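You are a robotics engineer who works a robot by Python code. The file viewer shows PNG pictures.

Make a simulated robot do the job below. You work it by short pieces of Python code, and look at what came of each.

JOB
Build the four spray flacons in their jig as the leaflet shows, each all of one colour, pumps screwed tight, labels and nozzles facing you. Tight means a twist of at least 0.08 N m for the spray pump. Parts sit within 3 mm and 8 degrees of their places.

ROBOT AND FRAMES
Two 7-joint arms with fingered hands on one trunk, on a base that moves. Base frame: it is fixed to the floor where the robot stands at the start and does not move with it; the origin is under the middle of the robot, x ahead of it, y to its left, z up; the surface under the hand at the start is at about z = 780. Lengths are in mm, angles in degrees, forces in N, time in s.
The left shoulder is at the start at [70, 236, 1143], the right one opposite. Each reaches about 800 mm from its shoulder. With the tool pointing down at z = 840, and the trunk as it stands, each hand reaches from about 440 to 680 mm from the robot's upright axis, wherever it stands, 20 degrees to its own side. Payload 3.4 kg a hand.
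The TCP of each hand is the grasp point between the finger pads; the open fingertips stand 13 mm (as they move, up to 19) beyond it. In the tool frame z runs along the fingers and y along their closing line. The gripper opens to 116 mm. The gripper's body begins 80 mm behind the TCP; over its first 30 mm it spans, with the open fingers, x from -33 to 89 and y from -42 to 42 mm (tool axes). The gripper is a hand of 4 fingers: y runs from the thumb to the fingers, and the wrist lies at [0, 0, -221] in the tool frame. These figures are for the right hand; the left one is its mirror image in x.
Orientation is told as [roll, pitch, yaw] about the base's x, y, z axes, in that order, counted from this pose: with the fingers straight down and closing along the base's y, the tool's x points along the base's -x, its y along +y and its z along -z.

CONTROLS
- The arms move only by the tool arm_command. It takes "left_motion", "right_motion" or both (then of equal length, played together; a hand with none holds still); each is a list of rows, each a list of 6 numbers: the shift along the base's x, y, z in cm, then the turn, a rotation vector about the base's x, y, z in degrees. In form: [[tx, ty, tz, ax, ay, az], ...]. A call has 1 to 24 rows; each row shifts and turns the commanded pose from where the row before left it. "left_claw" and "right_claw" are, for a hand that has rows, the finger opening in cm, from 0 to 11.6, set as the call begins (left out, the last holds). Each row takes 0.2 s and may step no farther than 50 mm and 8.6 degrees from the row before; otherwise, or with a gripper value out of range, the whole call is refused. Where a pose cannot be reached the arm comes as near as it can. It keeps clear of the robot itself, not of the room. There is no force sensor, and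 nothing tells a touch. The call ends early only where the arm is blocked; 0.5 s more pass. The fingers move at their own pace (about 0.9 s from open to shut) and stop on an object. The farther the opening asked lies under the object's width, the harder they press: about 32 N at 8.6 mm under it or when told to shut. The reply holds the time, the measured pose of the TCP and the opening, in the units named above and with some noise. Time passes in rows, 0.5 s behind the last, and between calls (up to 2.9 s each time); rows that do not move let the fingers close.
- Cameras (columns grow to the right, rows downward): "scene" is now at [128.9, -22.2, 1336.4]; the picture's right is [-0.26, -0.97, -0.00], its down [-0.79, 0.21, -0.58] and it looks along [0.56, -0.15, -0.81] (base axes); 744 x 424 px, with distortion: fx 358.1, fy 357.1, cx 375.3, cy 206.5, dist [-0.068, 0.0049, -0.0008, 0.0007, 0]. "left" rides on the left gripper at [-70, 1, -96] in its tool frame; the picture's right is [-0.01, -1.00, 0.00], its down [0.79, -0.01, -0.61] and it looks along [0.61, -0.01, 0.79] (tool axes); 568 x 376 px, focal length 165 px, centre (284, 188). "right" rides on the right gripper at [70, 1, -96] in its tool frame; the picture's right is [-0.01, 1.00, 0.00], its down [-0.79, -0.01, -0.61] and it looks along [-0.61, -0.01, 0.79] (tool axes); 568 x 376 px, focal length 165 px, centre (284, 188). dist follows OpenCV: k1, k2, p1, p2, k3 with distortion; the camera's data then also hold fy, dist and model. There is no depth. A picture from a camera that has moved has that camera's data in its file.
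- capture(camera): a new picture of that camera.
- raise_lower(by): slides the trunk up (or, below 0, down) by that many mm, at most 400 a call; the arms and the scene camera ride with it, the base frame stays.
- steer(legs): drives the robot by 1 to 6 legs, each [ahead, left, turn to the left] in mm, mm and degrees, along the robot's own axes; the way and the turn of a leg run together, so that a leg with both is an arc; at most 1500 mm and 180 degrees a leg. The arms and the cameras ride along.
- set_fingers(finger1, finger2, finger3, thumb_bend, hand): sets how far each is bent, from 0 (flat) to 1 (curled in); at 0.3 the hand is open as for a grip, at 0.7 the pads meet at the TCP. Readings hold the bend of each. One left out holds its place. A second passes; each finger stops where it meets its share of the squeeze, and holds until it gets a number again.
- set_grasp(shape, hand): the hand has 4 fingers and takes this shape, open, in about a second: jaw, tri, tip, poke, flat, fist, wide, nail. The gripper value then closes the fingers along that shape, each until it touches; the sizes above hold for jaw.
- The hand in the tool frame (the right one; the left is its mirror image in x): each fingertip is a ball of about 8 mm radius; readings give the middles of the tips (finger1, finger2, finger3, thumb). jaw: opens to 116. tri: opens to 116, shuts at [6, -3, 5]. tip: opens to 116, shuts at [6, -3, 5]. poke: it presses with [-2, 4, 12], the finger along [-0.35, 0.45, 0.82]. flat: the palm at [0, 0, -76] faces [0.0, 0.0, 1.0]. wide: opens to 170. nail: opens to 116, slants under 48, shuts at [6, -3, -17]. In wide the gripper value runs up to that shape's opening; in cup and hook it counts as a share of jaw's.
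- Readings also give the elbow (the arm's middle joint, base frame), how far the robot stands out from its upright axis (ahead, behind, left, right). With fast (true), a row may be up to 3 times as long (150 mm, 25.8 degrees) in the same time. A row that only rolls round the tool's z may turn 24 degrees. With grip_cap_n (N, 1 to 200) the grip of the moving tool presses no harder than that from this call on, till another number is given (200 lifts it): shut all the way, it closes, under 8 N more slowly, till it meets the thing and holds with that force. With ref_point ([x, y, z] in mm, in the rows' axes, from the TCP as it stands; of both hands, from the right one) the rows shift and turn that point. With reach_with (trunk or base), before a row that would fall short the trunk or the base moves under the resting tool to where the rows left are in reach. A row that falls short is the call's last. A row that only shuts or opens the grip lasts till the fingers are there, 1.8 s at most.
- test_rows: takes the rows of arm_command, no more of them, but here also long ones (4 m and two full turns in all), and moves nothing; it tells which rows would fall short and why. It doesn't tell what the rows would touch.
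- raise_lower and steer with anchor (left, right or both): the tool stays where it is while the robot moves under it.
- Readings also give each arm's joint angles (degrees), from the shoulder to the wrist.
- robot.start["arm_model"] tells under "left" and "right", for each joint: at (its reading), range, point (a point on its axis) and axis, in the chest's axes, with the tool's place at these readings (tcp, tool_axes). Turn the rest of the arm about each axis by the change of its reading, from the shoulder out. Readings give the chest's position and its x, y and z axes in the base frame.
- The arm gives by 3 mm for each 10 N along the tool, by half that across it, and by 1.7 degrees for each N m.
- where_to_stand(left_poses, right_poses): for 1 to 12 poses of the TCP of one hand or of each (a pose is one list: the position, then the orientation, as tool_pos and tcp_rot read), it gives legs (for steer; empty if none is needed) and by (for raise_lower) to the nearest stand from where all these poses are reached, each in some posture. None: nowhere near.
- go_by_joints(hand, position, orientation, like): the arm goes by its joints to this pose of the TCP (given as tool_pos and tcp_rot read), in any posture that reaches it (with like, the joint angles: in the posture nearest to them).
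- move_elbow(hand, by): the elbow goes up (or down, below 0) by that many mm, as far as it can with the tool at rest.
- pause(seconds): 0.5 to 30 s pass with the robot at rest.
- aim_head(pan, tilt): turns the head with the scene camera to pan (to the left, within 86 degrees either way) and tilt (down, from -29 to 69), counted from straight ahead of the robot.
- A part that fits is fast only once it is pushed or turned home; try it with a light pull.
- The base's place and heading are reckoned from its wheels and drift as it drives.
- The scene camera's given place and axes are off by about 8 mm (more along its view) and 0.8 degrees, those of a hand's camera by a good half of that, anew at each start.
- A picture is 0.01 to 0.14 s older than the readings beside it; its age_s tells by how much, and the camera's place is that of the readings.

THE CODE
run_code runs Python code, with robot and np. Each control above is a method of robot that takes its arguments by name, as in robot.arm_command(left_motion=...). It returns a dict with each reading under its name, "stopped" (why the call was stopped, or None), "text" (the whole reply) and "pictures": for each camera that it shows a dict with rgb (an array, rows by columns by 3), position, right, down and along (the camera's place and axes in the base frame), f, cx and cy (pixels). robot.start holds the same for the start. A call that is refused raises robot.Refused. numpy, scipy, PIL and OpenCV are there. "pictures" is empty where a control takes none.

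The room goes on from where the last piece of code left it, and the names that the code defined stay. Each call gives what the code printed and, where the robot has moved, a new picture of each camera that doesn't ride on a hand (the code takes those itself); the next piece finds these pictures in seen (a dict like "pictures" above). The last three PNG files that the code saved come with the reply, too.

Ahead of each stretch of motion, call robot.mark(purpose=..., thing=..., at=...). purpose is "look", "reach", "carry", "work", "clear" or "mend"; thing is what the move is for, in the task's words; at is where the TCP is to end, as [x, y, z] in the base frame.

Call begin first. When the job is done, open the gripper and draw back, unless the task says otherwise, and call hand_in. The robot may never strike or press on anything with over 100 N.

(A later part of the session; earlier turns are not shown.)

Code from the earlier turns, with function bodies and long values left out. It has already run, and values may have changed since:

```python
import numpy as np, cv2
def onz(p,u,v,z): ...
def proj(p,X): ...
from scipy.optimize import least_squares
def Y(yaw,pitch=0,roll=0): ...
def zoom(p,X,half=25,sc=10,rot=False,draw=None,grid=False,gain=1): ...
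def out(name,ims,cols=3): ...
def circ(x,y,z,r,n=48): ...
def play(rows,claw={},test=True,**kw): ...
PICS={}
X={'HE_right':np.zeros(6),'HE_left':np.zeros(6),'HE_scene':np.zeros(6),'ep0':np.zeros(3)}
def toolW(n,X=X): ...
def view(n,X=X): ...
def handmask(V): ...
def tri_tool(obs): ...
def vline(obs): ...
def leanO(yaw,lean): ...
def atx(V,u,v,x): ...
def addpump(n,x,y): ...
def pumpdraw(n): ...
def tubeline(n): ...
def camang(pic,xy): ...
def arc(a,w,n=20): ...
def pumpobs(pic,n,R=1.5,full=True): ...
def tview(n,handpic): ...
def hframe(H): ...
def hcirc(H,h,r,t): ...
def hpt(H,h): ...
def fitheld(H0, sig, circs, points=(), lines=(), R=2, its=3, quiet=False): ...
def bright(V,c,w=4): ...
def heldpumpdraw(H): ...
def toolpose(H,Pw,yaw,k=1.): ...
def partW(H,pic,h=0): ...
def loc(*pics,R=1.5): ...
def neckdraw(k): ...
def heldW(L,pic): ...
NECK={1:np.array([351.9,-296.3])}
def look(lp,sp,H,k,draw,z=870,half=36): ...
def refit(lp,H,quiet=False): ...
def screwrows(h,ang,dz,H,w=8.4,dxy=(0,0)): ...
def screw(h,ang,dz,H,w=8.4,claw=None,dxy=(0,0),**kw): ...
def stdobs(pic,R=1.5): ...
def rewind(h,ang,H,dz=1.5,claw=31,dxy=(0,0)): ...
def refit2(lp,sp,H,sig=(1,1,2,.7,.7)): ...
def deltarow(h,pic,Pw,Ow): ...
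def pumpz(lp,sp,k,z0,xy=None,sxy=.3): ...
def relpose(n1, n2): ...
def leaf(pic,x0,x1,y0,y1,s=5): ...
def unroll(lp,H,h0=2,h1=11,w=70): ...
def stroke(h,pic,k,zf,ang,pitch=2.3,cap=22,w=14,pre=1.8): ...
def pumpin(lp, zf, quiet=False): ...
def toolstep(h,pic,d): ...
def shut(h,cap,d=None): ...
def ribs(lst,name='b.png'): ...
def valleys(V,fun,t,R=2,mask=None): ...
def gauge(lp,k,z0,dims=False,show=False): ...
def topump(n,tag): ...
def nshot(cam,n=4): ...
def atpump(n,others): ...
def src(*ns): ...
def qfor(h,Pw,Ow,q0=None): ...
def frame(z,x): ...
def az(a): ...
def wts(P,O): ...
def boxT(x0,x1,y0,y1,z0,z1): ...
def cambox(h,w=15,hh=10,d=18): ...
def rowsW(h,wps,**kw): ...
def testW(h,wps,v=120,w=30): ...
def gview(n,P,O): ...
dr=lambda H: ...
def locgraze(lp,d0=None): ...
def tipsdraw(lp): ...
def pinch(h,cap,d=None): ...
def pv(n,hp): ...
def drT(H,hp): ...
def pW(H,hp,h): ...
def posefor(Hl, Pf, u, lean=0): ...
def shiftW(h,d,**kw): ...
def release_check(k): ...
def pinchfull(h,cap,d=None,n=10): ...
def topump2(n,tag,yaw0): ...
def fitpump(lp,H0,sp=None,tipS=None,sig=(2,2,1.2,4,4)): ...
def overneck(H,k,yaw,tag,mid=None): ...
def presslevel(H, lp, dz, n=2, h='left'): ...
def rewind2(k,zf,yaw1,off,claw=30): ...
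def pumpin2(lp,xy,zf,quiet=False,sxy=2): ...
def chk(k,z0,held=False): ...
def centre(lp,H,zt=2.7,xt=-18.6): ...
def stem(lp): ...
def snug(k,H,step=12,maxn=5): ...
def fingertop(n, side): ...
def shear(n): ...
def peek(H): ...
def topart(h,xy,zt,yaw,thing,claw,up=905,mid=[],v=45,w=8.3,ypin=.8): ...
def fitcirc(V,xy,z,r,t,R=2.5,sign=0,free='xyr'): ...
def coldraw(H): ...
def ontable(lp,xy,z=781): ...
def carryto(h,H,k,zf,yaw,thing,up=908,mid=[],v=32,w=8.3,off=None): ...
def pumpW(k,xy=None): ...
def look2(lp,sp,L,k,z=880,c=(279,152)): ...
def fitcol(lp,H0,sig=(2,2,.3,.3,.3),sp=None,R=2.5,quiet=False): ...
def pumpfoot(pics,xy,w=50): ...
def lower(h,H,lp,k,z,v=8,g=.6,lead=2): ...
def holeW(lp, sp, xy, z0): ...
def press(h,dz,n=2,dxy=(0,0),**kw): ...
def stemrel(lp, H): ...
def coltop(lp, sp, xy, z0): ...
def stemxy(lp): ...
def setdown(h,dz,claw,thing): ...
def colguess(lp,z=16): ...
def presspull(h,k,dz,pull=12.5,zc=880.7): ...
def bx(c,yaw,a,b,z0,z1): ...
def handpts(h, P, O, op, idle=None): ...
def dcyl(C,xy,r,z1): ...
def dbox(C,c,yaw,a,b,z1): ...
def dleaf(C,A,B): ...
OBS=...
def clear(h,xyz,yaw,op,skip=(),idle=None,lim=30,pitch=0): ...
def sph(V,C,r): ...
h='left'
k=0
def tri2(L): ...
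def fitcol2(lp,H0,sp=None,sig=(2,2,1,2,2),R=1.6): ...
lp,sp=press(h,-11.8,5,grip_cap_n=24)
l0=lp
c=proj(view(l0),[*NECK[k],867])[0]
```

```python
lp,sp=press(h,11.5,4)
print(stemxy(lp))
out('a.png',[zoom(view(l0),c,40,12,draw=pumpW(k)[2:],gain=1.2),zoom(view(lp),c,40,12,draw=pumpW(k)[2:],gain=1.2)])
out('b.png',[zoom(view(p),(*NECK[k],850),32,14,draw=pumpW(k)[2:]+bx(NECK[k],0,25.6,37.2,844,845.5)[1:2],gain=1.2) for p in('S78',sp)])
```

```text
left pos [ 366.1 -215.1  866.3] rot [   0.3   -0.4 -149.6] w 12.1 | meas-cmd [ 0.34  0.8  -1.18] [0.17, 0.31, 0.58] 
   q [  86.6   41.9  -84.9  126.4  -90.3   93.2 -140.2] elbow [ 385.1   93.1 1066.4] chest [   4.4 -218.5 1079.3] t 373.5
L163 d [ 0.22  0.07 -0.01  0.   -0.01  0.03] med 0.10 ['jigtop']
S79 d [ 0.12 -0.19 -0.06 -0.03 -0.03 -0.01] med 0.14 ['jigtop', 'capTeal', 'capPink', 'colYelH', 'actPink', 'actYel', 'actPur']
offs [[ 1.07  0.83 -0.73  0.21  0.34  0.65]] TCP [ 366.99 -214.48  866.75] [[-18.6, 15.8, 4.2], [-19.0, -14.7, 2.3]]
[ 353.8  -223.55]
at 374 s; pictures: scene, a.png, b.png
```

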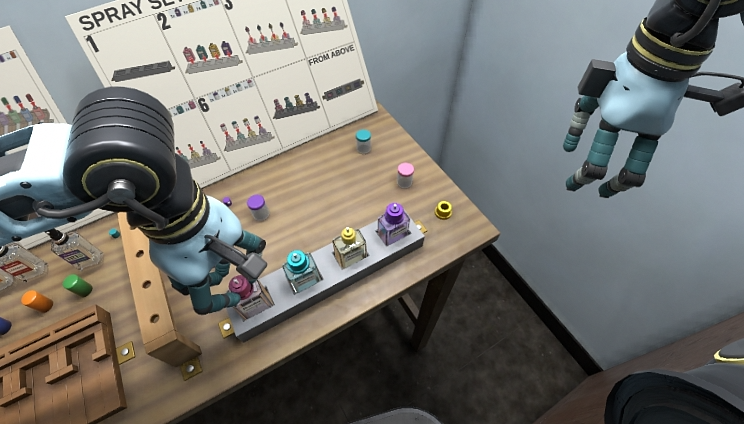

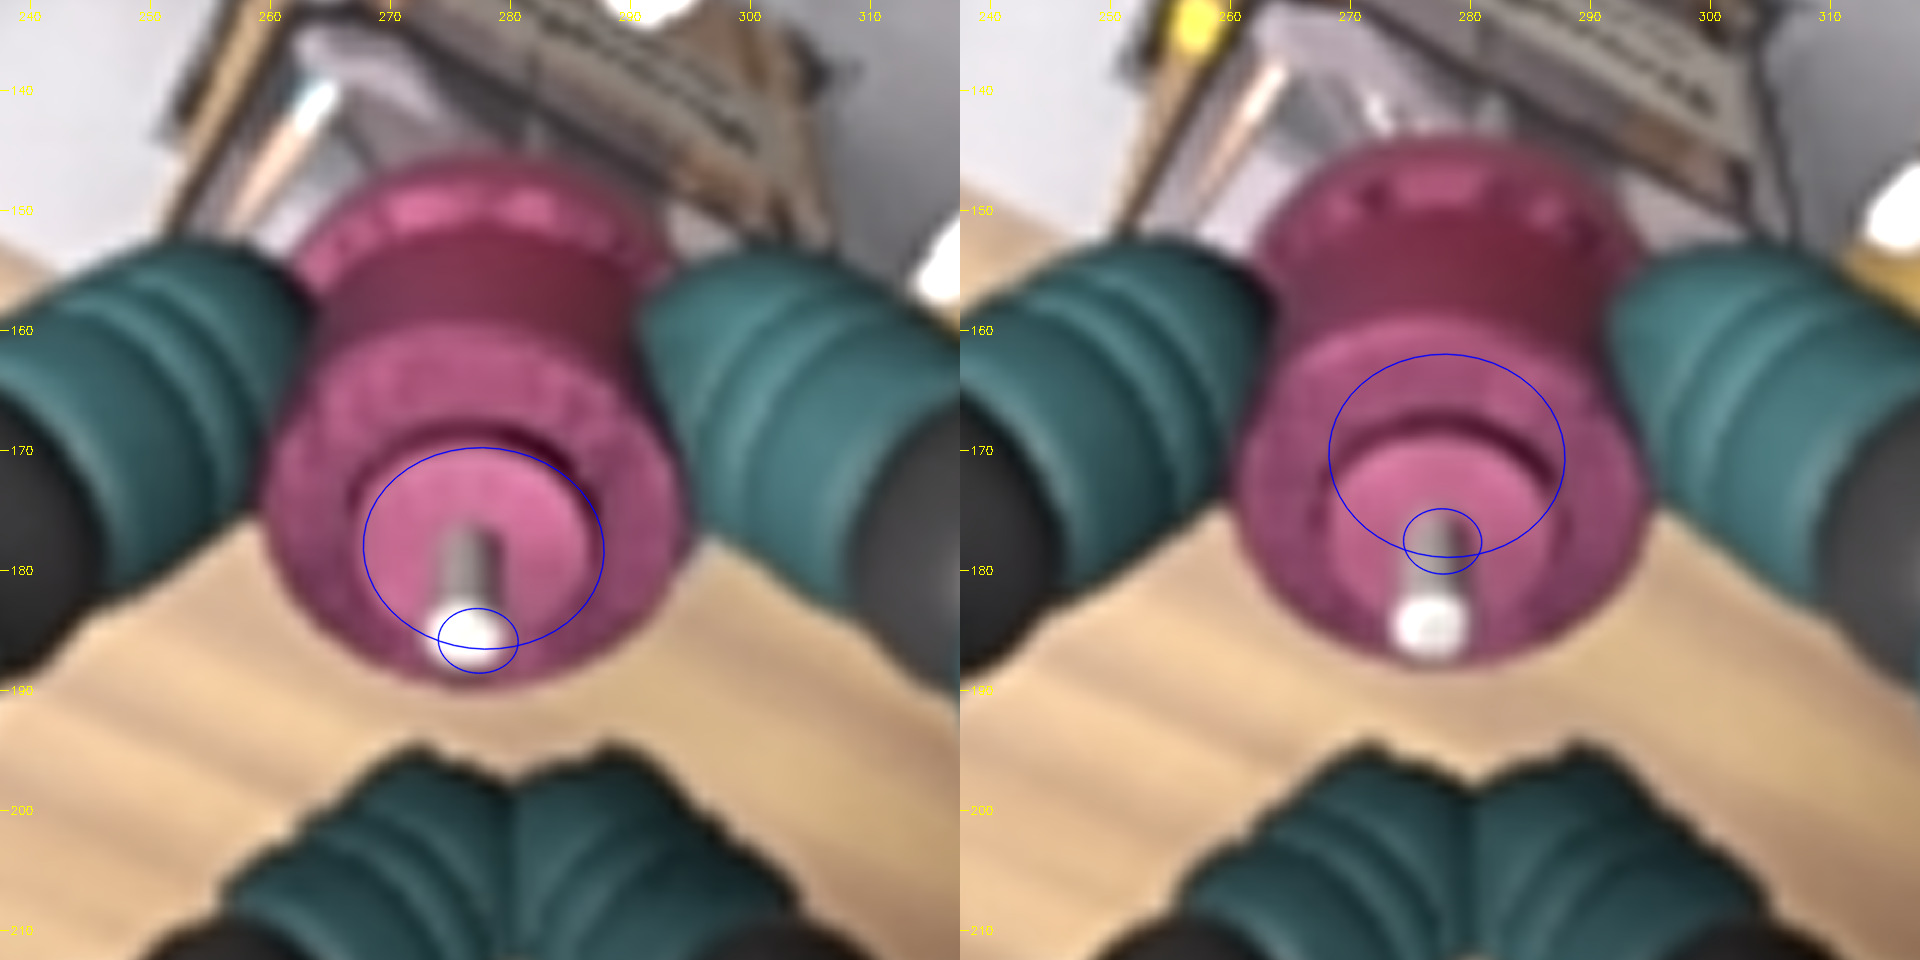

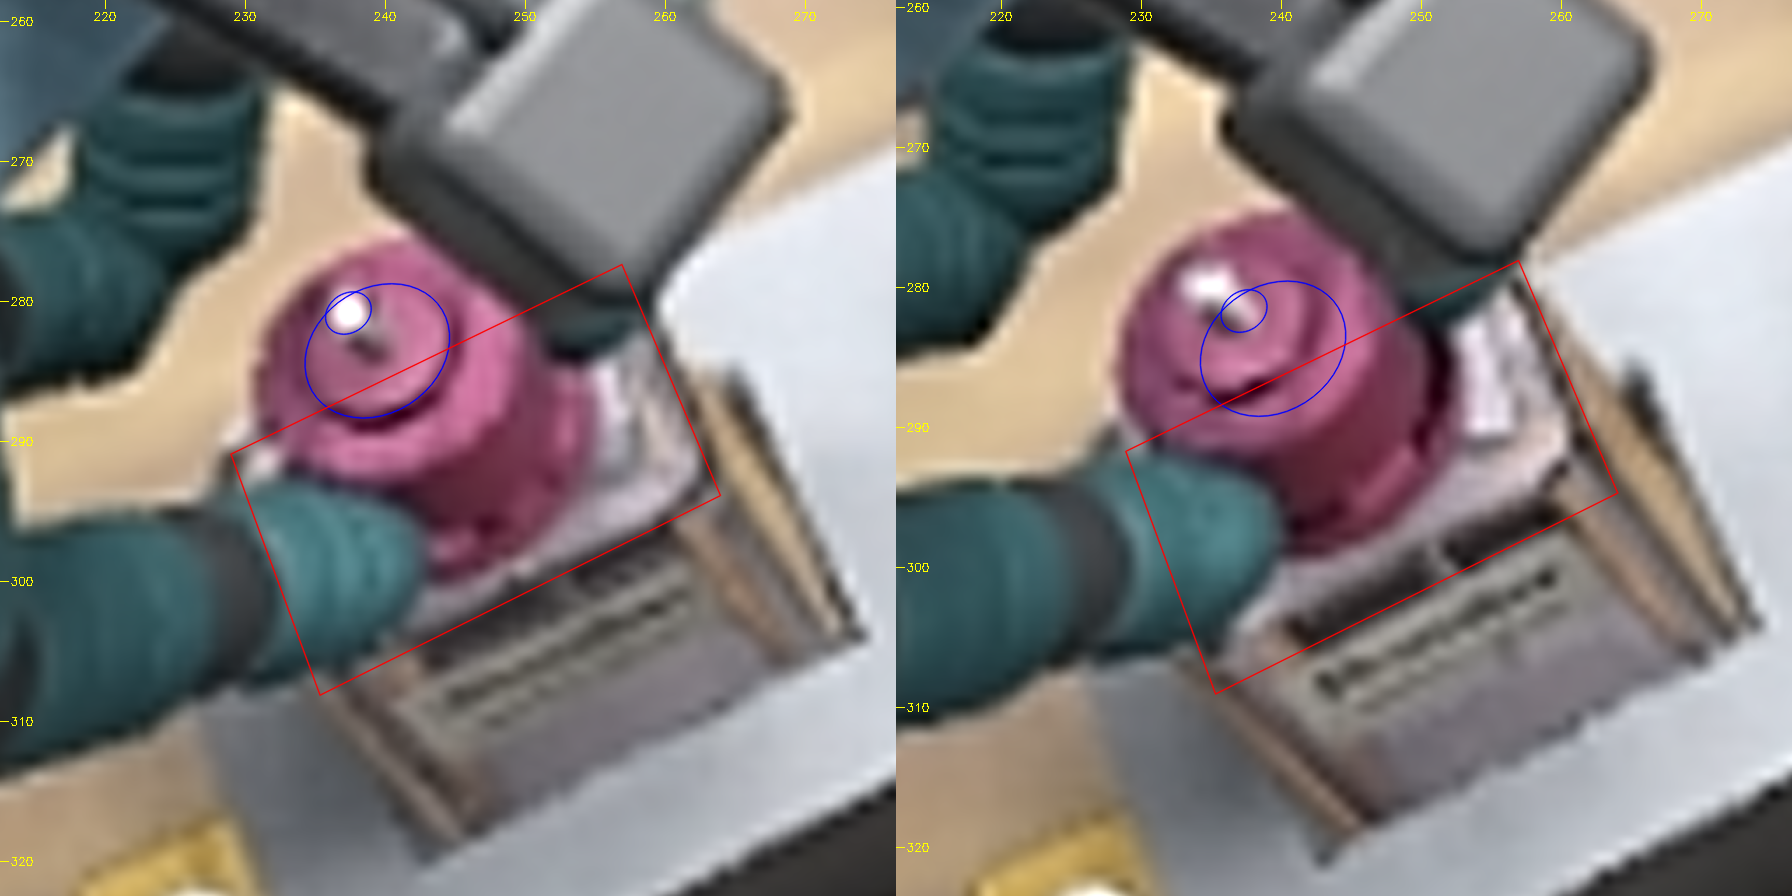

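```python
robot.mark(purpose='clear',thing='pink collar',at=[365.,-215.,900.])
play({h:[[-.08,-.05,-.25,0,0,0.]]*2+[[0.]*6]},{})
play({h:[[0.]*6]*2},{h:38})
lp=nshot(h);sp=nshot('scene');loc(lp,sp);print(toolW(lp)[0],stemxy(lp),stemxy(sp),coltop(lp,None,stemxy(lp),852))
look2(lp,sp,pumpW(k)[2:]+bx(NECK[k],0,25.6,37.2,844,845.5)[1:2],k,z=860,c=(279,160))
```

```text
L164 d [ 0.28  0.5  -0.03  0.    0.    0.05] med 0.12 ['jigtop', 'actPink']
S80 d [-0.18 -0.22  0.54  0.01 -0.04  0.  ] med 0.16 ['jigtop', 'capTeal', 'capPink', 'colYelH', 'actPink', 'actYel', 'actPur']
[ 364.75 -215.87  862.24] [ 350.94 -224.91] [ 350.34 -224.04] [ 350.87 -224.52  852.35]
at 376 s; pictures: scene, a.png
```

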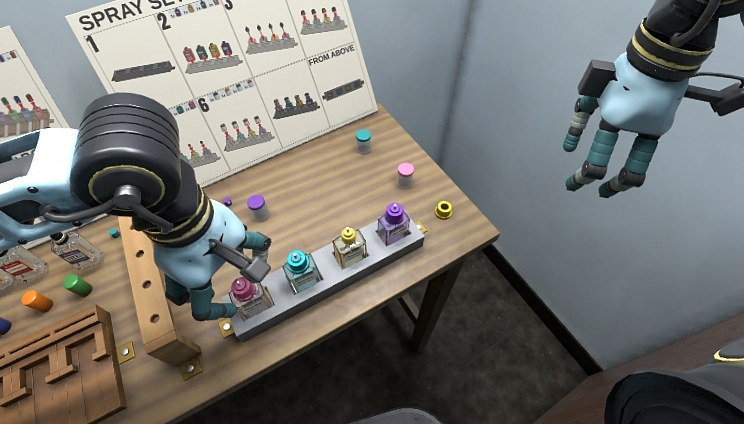

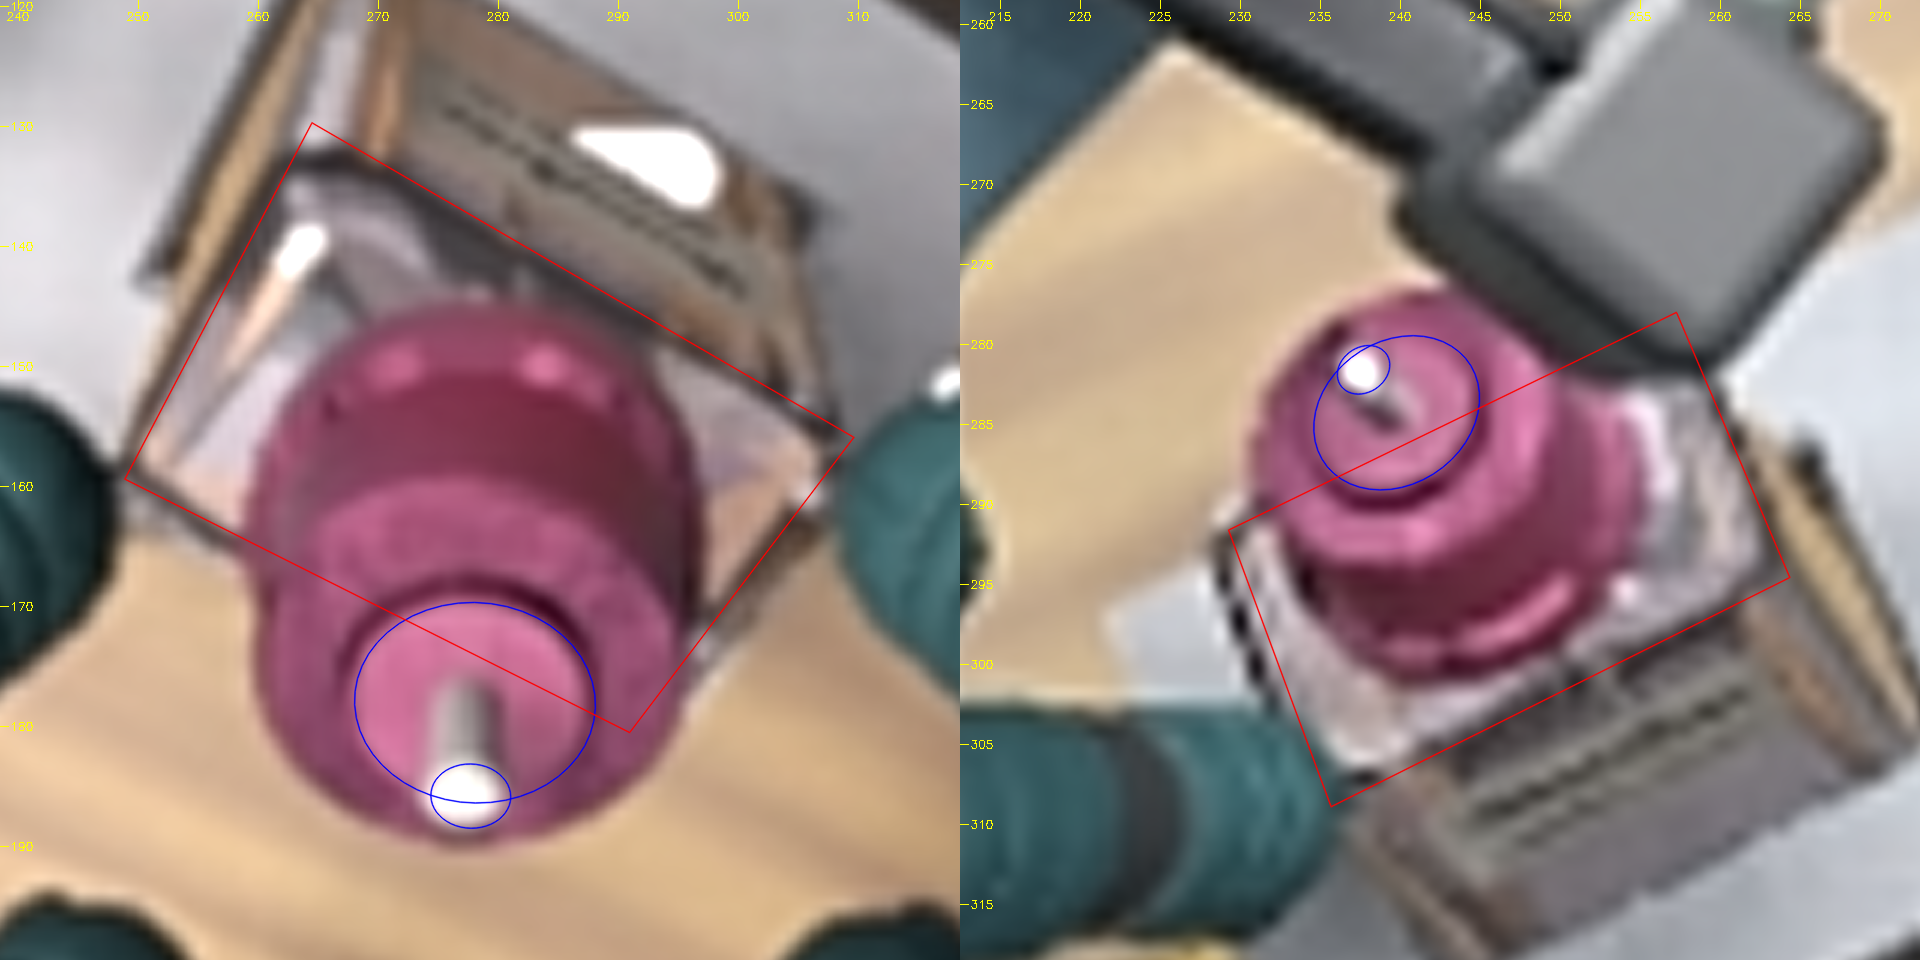

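```python
def views_of(xy,z=787,maxd=330,n=12,minang=12):
    L=[]
    for p in PICS:
        V=view(p);Q=np.r_[xy[:2],z];dv=Q-V['position'];d=dv@V['along']
        if d<10: continue
        uv=proj(V,Q)[0];hh,ww=V['rgb'].shape[:2]
        if not(6<uv[0]<ww-6 and 6<uv[1]<hh-6): continue
        if handmask(V)[int(uv[1]),int(uv[0])]: continue
        L.append((V['f']/d,p,np.degrees(np.arctan2(-dv[1],-dv[0])),np.degrees(np.arcsin(-dv[2]/np.linalg.norm(dv)))))
    L.sort(reverse=True);o=[]
    for s,p,a,e in L:
        if all(abs((a-b+180)%360-180)>minang or abs(e-f)>12 for _,_,b,f in o): o.append((s,p,a,e))
    return o[:n]
def actsheet(nm,name,L=None,draw=None):
    ims=[]
    for s,p,a,e in (L or views_of(X[nm])):
        hf=max(8,int(round(s*14)));im=zoom(view(p),(*X[nm],787),hf,max(1,int(480/(2*hf))),draw=draw);im=cv2.resize(im,(480,480));cv2.putText(im,'%s az%.0f el%.0f'%(p,a,e),(60,465),0,.8,(255,255,255),2);ims.append(im)
    out(name,ims,cols=4)
actsheet('actPink','a.png');actsheet('actYel','b.png');actsheet('actPur','c.png')
```

```text
at 376 s; pictures: a.png, b.png, c.png
```

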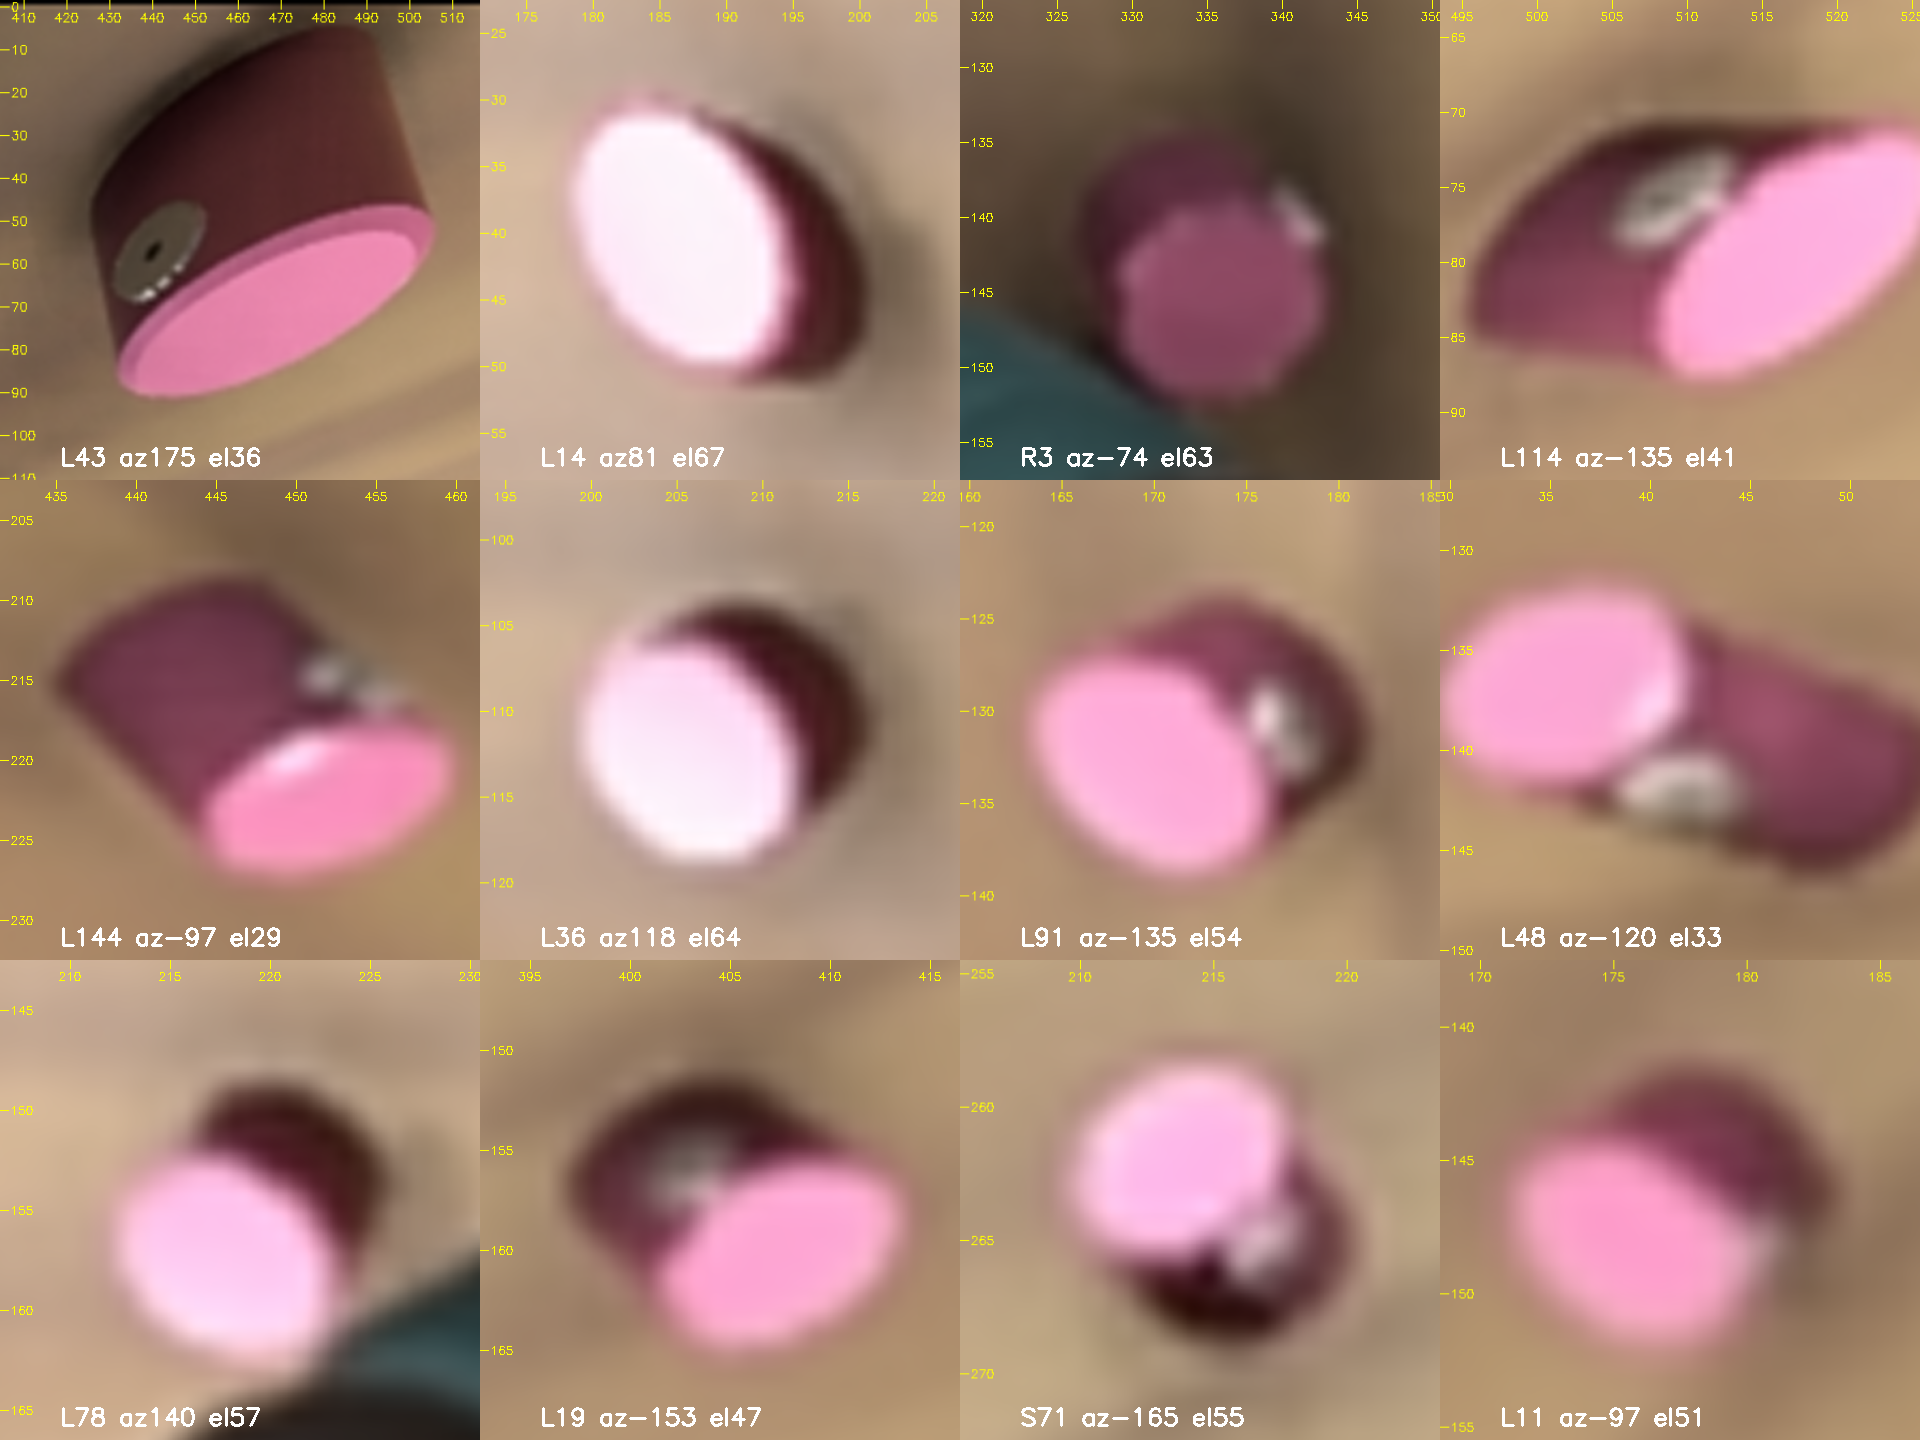

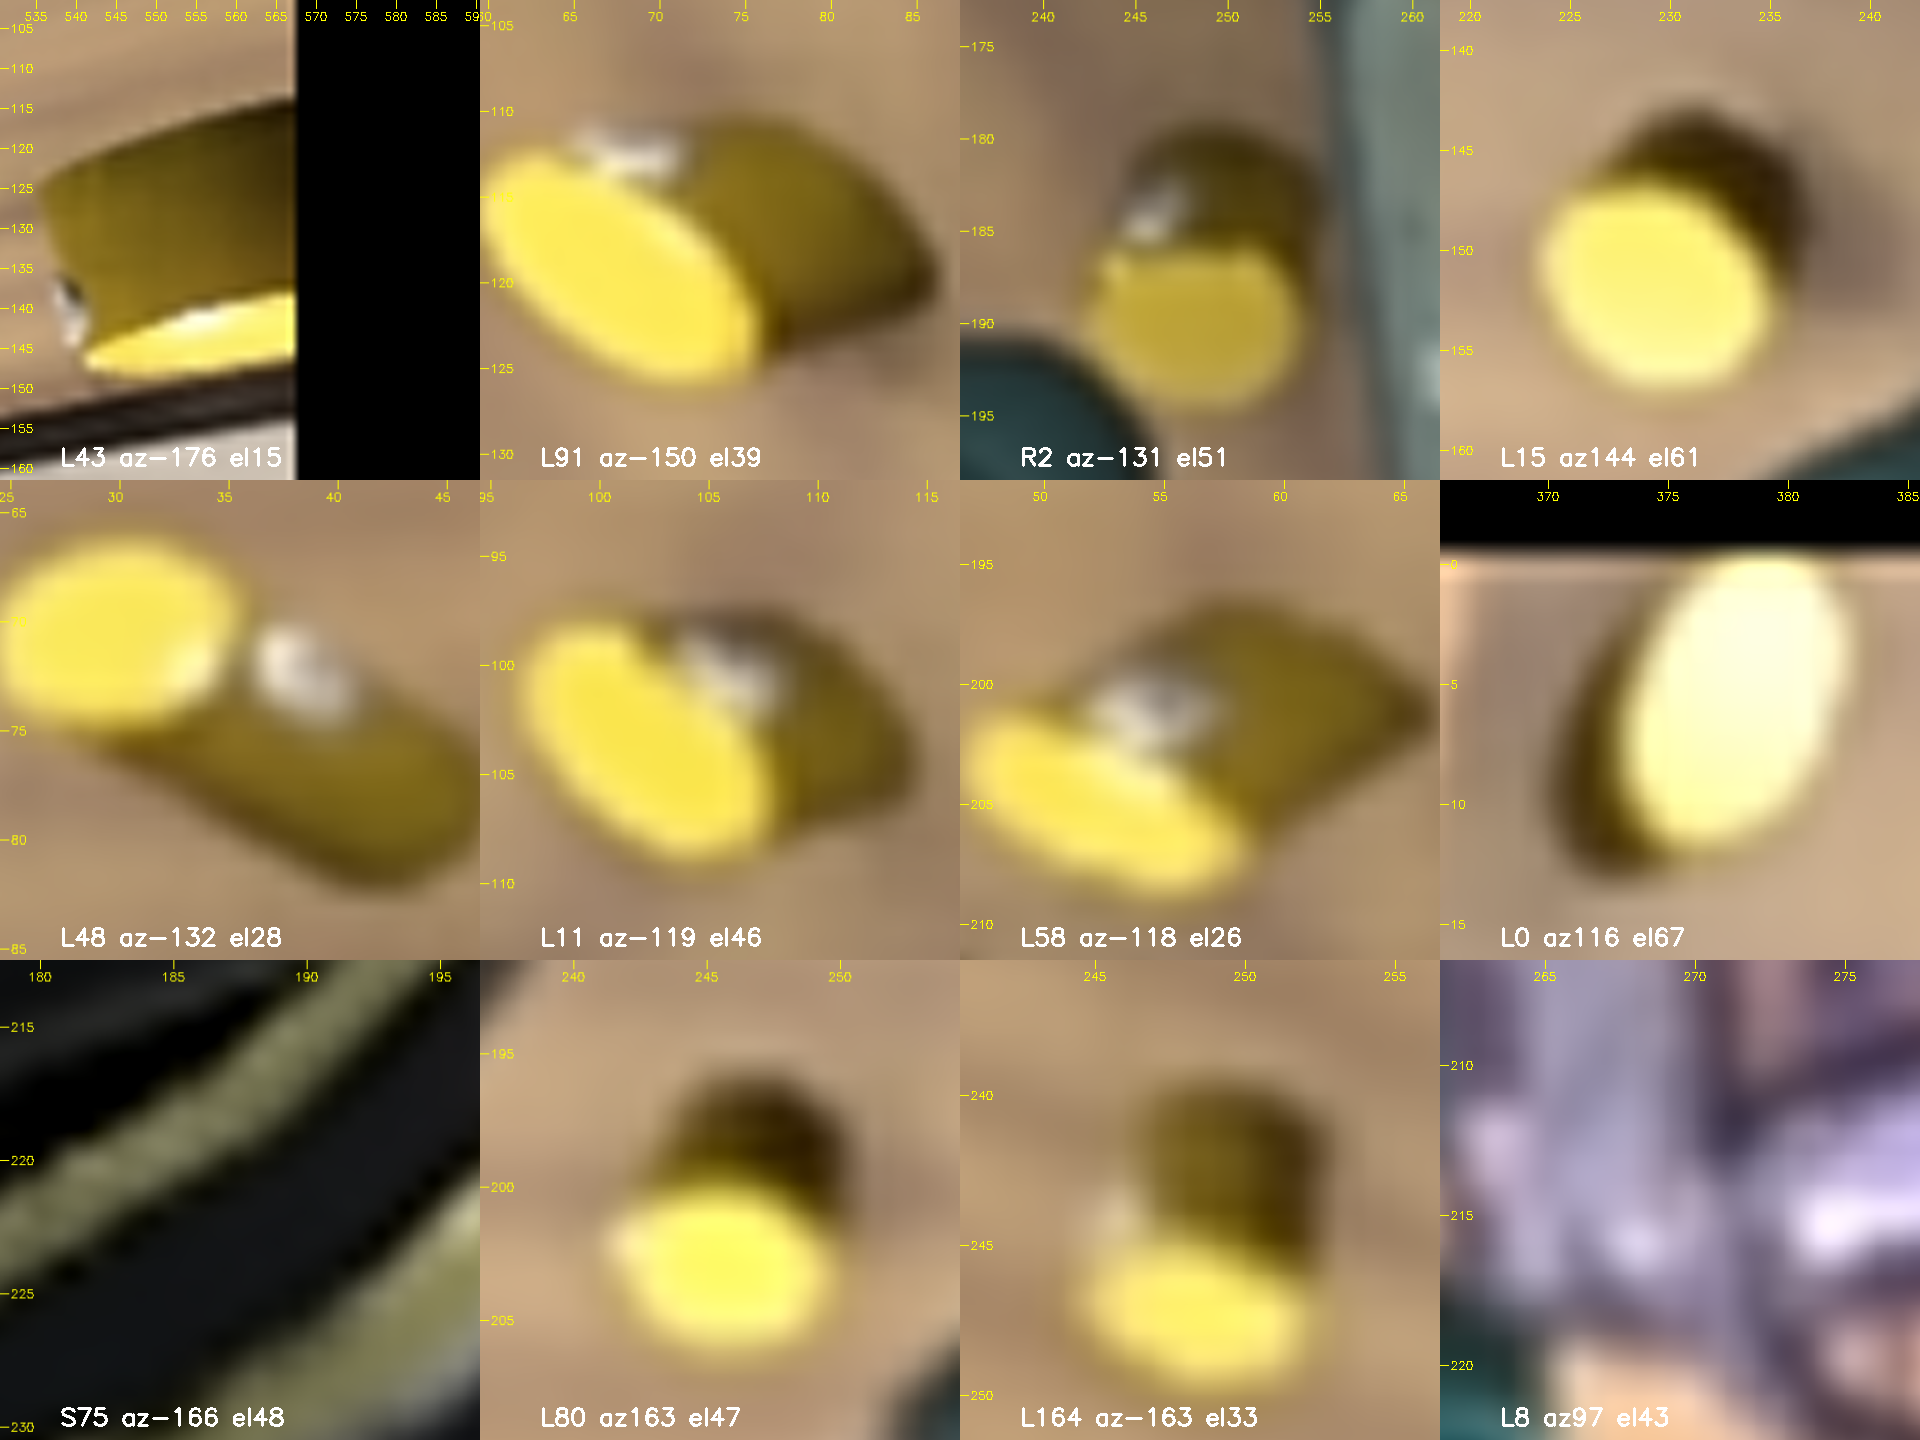

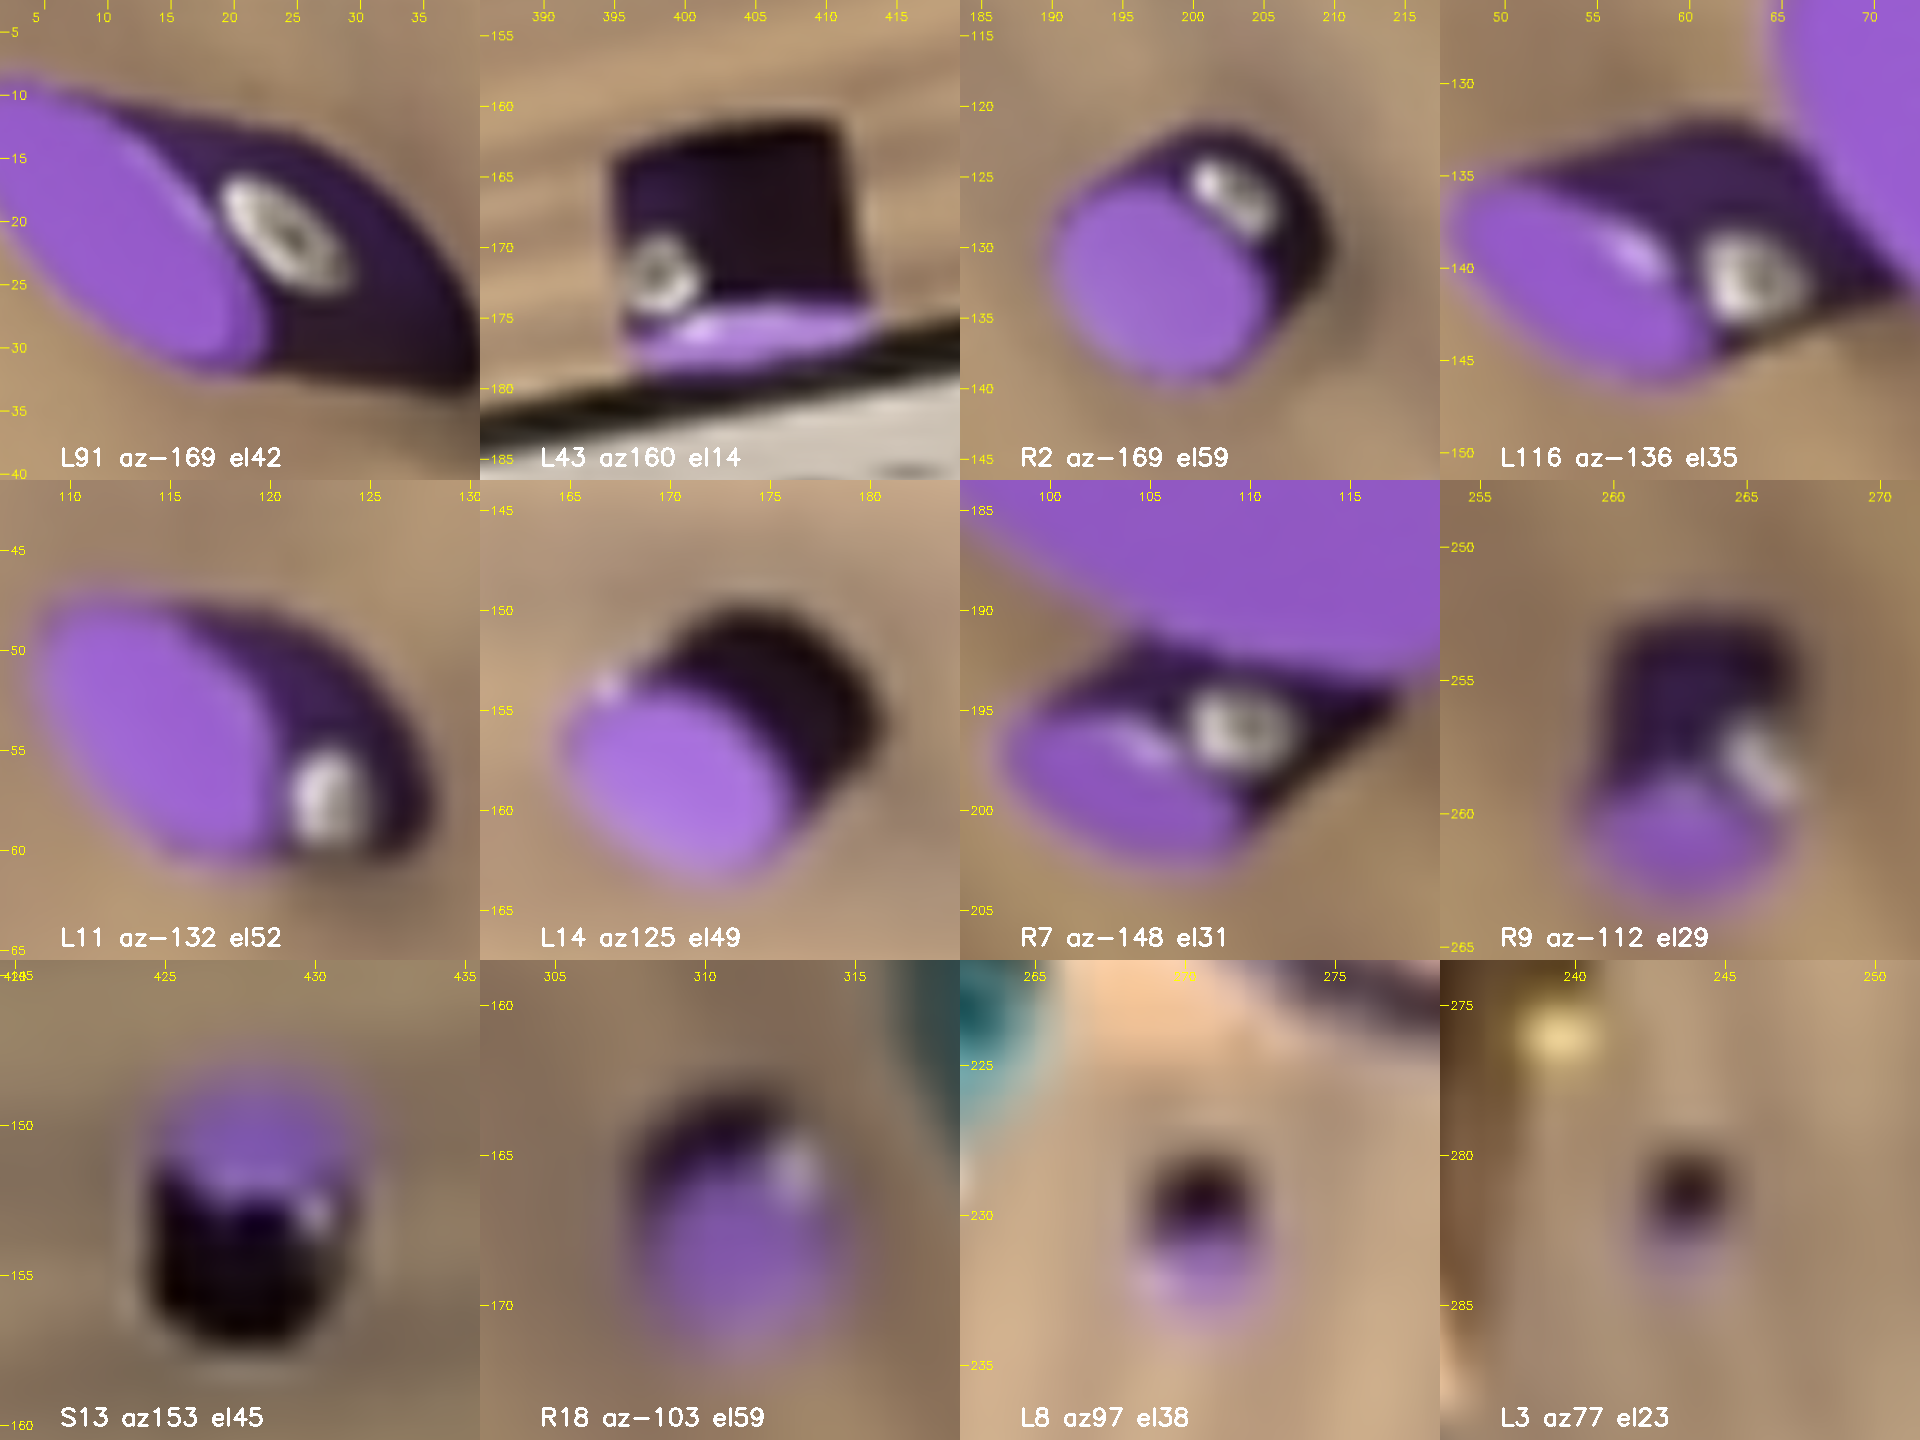

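```python
def nozdir(p,xy,u,v,zt=792.85,r=6.1,V=None,rt=5.6):
    V=view(p) if V is None else V
    a=np.arctan2(*(V['position'][:2]-np.array(xy))[::-1])
    c,e=fitcirc(V,xy,zt,rt,np.linspace(0,2*np.pi,40,endpoint=False),R=2.5,free='xyr')
    s=least_squares(lambda y:proj(V,[c[0]+r*np.cos(y[0]),c[1]+r*np.sin(y[0]),y[1]])[0]-[u,v],[a,zt-3.5])
    s2=least_squares(lambda y:proj(V,[c[0]+r*np.cos(y[0]),c[1]+r*np.sin(y[0]),zt-3.6])[0]-[u,v],[s.x[0]])
    return p,c.round(1),e,round((np.degrees(s.x[0])+180)%360-180,1),round(zt-s.x[1],1),round((np.degrees(s2.x[0])+180)%360-180,1)
for nm,L in(('actPink',[('L43',440.5,57),('L114',508.5,76),('L91',177,131),('L48',42,142),('R3',341,140),('S71',216.8,265)]),('actYel',[('L91',68.3,112.5),('R2',245.8,184),('L48',39,72),('L11',106,100.5),('L58',55,201)]),('actPur',[('L91',24,21),('L43',398,172),('R2',203,126.7),('L116',62.8,140.3),('L11',121,57.3),('R7',109.6,196)])):
    print(nm)
    for p,u,v in L: print('  ',nozdir(p,X[nm],u,v))
actsheet('actTeal','a.png',L=views_of(X['actTeal'],n=16,minang=8))
```

```text
actPink
   ('L43', array([ 453.9, -188.2,  792.8,    5.3]), 0.08, np.float64(-154.7), np.float64(4.1), np.float64(-156.0))
   ('L114', array([ 454.2, -188.2,  792.8,    6. ]), 0.18, np.float64(-153.9), np.float64(3.5), np.float64(-154.2))
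   ('L91', array([ 454.6, -188.2,  792.8,    5.7]), 0.11, np.float64(-152.4), np.float64(3.2), np.float64(-152.5))
   ('L48', array([ 454.2, -188.8,  792.8,    6. ]), 0.19, np.float64(-151.6), np.float64(3.2), np.float64(-154.8))
   ('R3', array([ 454.4, -187.6,  792.8,    6.1]), 0.25, np.float64(-134.5), np.float64(-2.4), np.float64(-166.3))
   ('S71', array([ 454.3, -188.3,  792.8,    5.8]), 0.09, np.float64(-158.7), np.float64(2.4), np.float64(-158.4))
actYel
   ('L91', array([ 546.5, -173. ,  792.8,    6.1]), 0.18, np.float64(-94.7), np.float64(2.7), np.float64(-88.2))
   ('R2', array([ 547. , -172.7,  792.8,    6. ]), 0.14, np.float64(-94.2), np.float64(2.8), np.float64(-91.3))
   ('L48', array([ 546.4, -173.4,  792.8,    6.1]), 0.2, np.float64(-85.5), np.float64(3.3), np.float64(-82.2))
   ('L11', array([ 546.6, -173.1,  792.8,    6. ]), 0.13, np.float64(-96.9), np.float64(2.4), np.float64(-92.6))
   ('L58', array([ 546.6, -172.7,  792.8,    6.3]), 0.2, np.float64(-93.3), np.float64(3.3), np.float64(-91.9))
actPur
   ('L91', array([ 554.8, -241. ,  792.8,    6.1]), 0.11, np.float64(-159.3), np.float64(2.9), np.float64(-156.1))
   ('L43', array([ 553.2, -240.4,  792.8,    6.7]), 0.15, np.float64(-162.7), np.float64(3.4), np.float64(-162.5))
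   ('R2', array([ 555.7, -241. ,  792.8,    5.6]), 0.34, np.float64(-164.7), np.float64(2.8), np.float64(-164.2))
   ('L116', array([ 554.6, -241. ,  792.8,    6.1]), 0.2, np.float64(-152.1), np.float64(2.5), np.float64(-148.8))
   ('L11', array([ 554.6, -241. ,  792.8,    6. ]), 0.21, np.float64(-154.2), np.float64(-0.4), np.float64(-149.0))
   ('R7', array([ 555.5, -240.7,  792.8,    5.9]), 0.13, np.float64(-158.6), np.float64(3.0), np.float64(-157.1))
at 376 s; pictures: a.png
```

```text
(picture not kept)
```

```python
NOZ={'actPink':-154,'actYel':-93,'actPur':-159}
L=bx((450,-117),0,224,34,843,855)
out('a.png',[zoom(view(p),(560,-75,800),hh,sc,draw=L,gain=1.15) for p,hh,sc in (('S71',80,6),('S18',80,6),('S17',60,8),('R18',60,8))],cols=2)
```

```text
at 376 s; pictures: a.png
```

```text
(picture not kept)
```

```python
V=view('S71');V2=view('S18');V3=view('S17')
print('rack',onz(V,121,215,855),onz(V,144.5,205,855),onz(V2,386,255,855),onz(V2,411,248.5,855),onz(V3,350.5,140,855))
print('iris foot',onz(V,85,271,781),onz(V,105,263,781),onz(V,106.5,255,781),onz(V2,316,302,781),onz(V2,342,300,781),onz(V3,317,184,781),onz(V3,294.5,186,781))
print('iris top',tri2([(V,50.5,229),(V2,321.5,261.5),(V3,297,139)]))
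print('leaf',onz(V,124.5,210,781),onz(V2,357,236,781),onz(V2,413,240,781),onz(V,174.5,203,781))
print('green',onz(V,74.5,282,813),onz(V2,323,320,813))
```

```text
rack [555.63 -99.48 855.  ] [ 556.27 -134.06  855.  ] [557.52 -98.52 855.  ] [ 558.01 -132.52  855.  ] [ 558.2  -100.34  855.  ]
iris foot [548.95  -0.21 781.  ] [547.51 -31.43 781.  ] [561.55 -35.43 781.  ] [548.69   4.38 781.  ] [542.1  -31.55 781.  ] [543.08 -32.77 781.  ] [549.     5.93 781.  ]
iris top [556.4  -17.16 880.63]
leaf [639.96 -75.05 781.  ] [638.38 -76.78 781.  ] [ 608.27 -159.18  781.  ] [ 609.56 -156.9   781.  ]
green [510.39  -2.15 813.  ] [509.86  -2.13 813.  ]
at 376 s; pictures: none, as the robot has not moved
```

```python
OBS['iris']=lambda C:np.minimum(dbox(C,(555.5,-15.7),-9.5,20,38,844),dcyl(C,(556,-16.5),9,882))
OBS['tgreen']=lambda C:dcyl(C,(510,-2),11,814)
OBS['rack']=lambda C:dbox(C,(447,-117),0.4,221,35,855.5)
OBS['leaf1']=lambda C:dleaf(C,(637,-77),(634,346));OBS['leaf2']=lambda C:dleaf(C,(608.5,-157),(633,-580))
def qtab(h,xyz,yaw,q0):
    sg=-1 if h=='left' else 1;O=Y(yaw);P=np.array(xyz,float)-O@[19*sg,0,0];q=np.array(q0,float)
    best=None
    for j7 in(-120,0,120):
        q[6]=j7;r=qfor(h,P,O,q)
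        if best is None or r[1]<best[1]-.01: best=r
    return best
for nm in('actTeal','actPink','actYel','actPur'):
    print(nm,X[nm],NOZ.get(nm))
    for yaw in range(-180,180,15):
        c=clear('left',[*X[nm],795.5],yaw,22,skip=(nm,),lim=18)
        if min(list(c.values())+[99])>-3:
            q,e=qtab('left',[*X[nm],795.5],yaw,[85,40,-90,90,-90,90,0]);print('  ',yaw,c,'j7',q[6].round(),round(e,1))
```

```text
actTeal [588.08 -59.29] None
Traceback (most recent call last):
  File "code226", line 15, in <module>
    c=clear('left',[*X[nm],795.5],yaw,22,skip=(nm,),lim=18)
  File "code201", line 33, in clear
    return {k:round(float((f(C)-r).min())) for k,f in OBS.items() if k not in skip and (f(C)-r).min()<lim}
                                                                                        ~^^^
TypeError: 'dict' object is not callable
at 376 s; pictures: none, as the robot has not moved
```

```python
OBST={k:OBS.pop(k) for k in list(OBS) if callable(OBS[k])}
def clear(h,xyz,yaw,op,skip=(),idle=None,lim=30,pitch=0):
    sg=-1 if h=='left' else 1;O=Y(yaw,pitch) if np.isscalar(yaw) else yaw;P=np.array(xyz,float)-O@[19*sg,0,0];C,r=handpts(h,P,O,op,idle)
    return {k:round(float((f(C)-r).min())) for k,f in OBST.items() if k not in skip and (f(C)-r).min()<lim}
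for nm in('actTeal','actPink','actYel','actPur'):
    print(nm,X[nm],NOZ.get(nm))
    for yaw in range(-180,180,15):
        c=clear('left',[*X[nm],795.5],yaw,22,skip=(nm,),lim=18)
        if min(list(c.values())+[99])>-3:
            q,e=qtab('left',[*X[nm],795.5],yaw,[85,40,-90,90,-90,90,0]);print('  ',yaw,c,'j7',q[6].round(),round(e,1))
```

```text
actTeal [588.08 -59.29] None
   -180 {'leaf1': 5, 'rack': 16, 'iris': 8} j7 134.0 0.0
   -165 {'leaf1': 2, 'iris': -2} j7 149.0 0.0
   120 {'leaf1': 8, 'rack': -1, 'iris': 0} j7 77.0 0.0
   165 {'leaf1': 2, 'rack': 5, 'iris': 7} j7 120.0 0.0
actPink [ 454.15 -188.23] -154
   -180 {'rack': -2} j7 168.0 0.0
   -90 {'rack': 0} j7 -100.0 0.0
   0 {'rack': -2} j7 -5.0 0.0
   15 {'rack': -1} j7 10.0 0.0
   30 {'rack': 3, 'jig': 14} j7 25.0 0.0
   45 {'rack': 10, 'jig': 12} j7 40.0 0.0
   60 {'jig': 13} j7 54.0 0.0
   75 {} j7 68.0 0.0
   90 {} j7 82.0 0.0
   105 {} j7 97.0 0.0
   120 {} j7 111.0 0.0
   135 {'rack': 10} j7 125.0 0.0
   150 {'rack': 4} j7 139.0 0.0
   165 {'rack': -1} j7 154.0 0.0
actYel [ 546.41 -173.04] -93
   60 {'rack': 4, 'actPur': 9} j7 37.0 0.0
   75 {'rack': 14, 'actPur': 10} j7 51.0 0.0
   90 {'actPur': 16} j7 65.0 0.0
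   105 {'actPur': 16} j7 79.0 0.0
   120 {'rack': 14, 'actPur': 10} j7 93.0 0.0
   135 {'leaf2': 16, 'rack': 5, 'actPur': 10} j7 107.0 0.0
actPur [ 554.9  -241.05] -159
   -180 {'leaf2': 12} j7 151.0 0.0
   -165 {'leaf2': 11} j7 166.0 0.0
   -150 {'leaf2': 9} j7 170.0 1.9
   -135 {'leaf2': 11, 'actYel': 15} j7 -163.0 0.0
   -120 {'leaf2': 14, 'actYel': 9} j7 -147.0 0.0
   -105 {'actYel': 10} j7 -131.0 0.0
   -90 {'actYel': 16} j7 -115.0 0.0
   -75 {'capPurN': 12, 'actYel': 16} j7 -99.0 0.0
   -60 {'capPurN': 7, 'actYel': 10} j7 -83.0 0.0
   -45 {'capPurN': 6, 'actYel': 10} j7 -67.0 0.0
   -30 {'capPurN': 6, 'actYel': 15} j7 -52.0 0.0
   30 {'capPurN': 5} j7 9.0 0.0
   45 {'capPurN': 8} j7 23.0 0.0
   60 {'capPurN': 0} j7 37.0 0.0
   105 {'capPurN': 1} j7 79.0 0.0
   120 {'leaf2': 17, 'capPurN': 7} j7 93.0 0.0
   135 {'leaf2': 12, 'capPurN': 6} j7 107.0 0.0
   150 {'leaf2': 10, 'capPurN': 9} j7 122.0 0.0
   165 {'leaf2': 10, 'capPurN': 16} j7 136.0 0.0
at 376 s; pictures: none, as the robot has not moved
```

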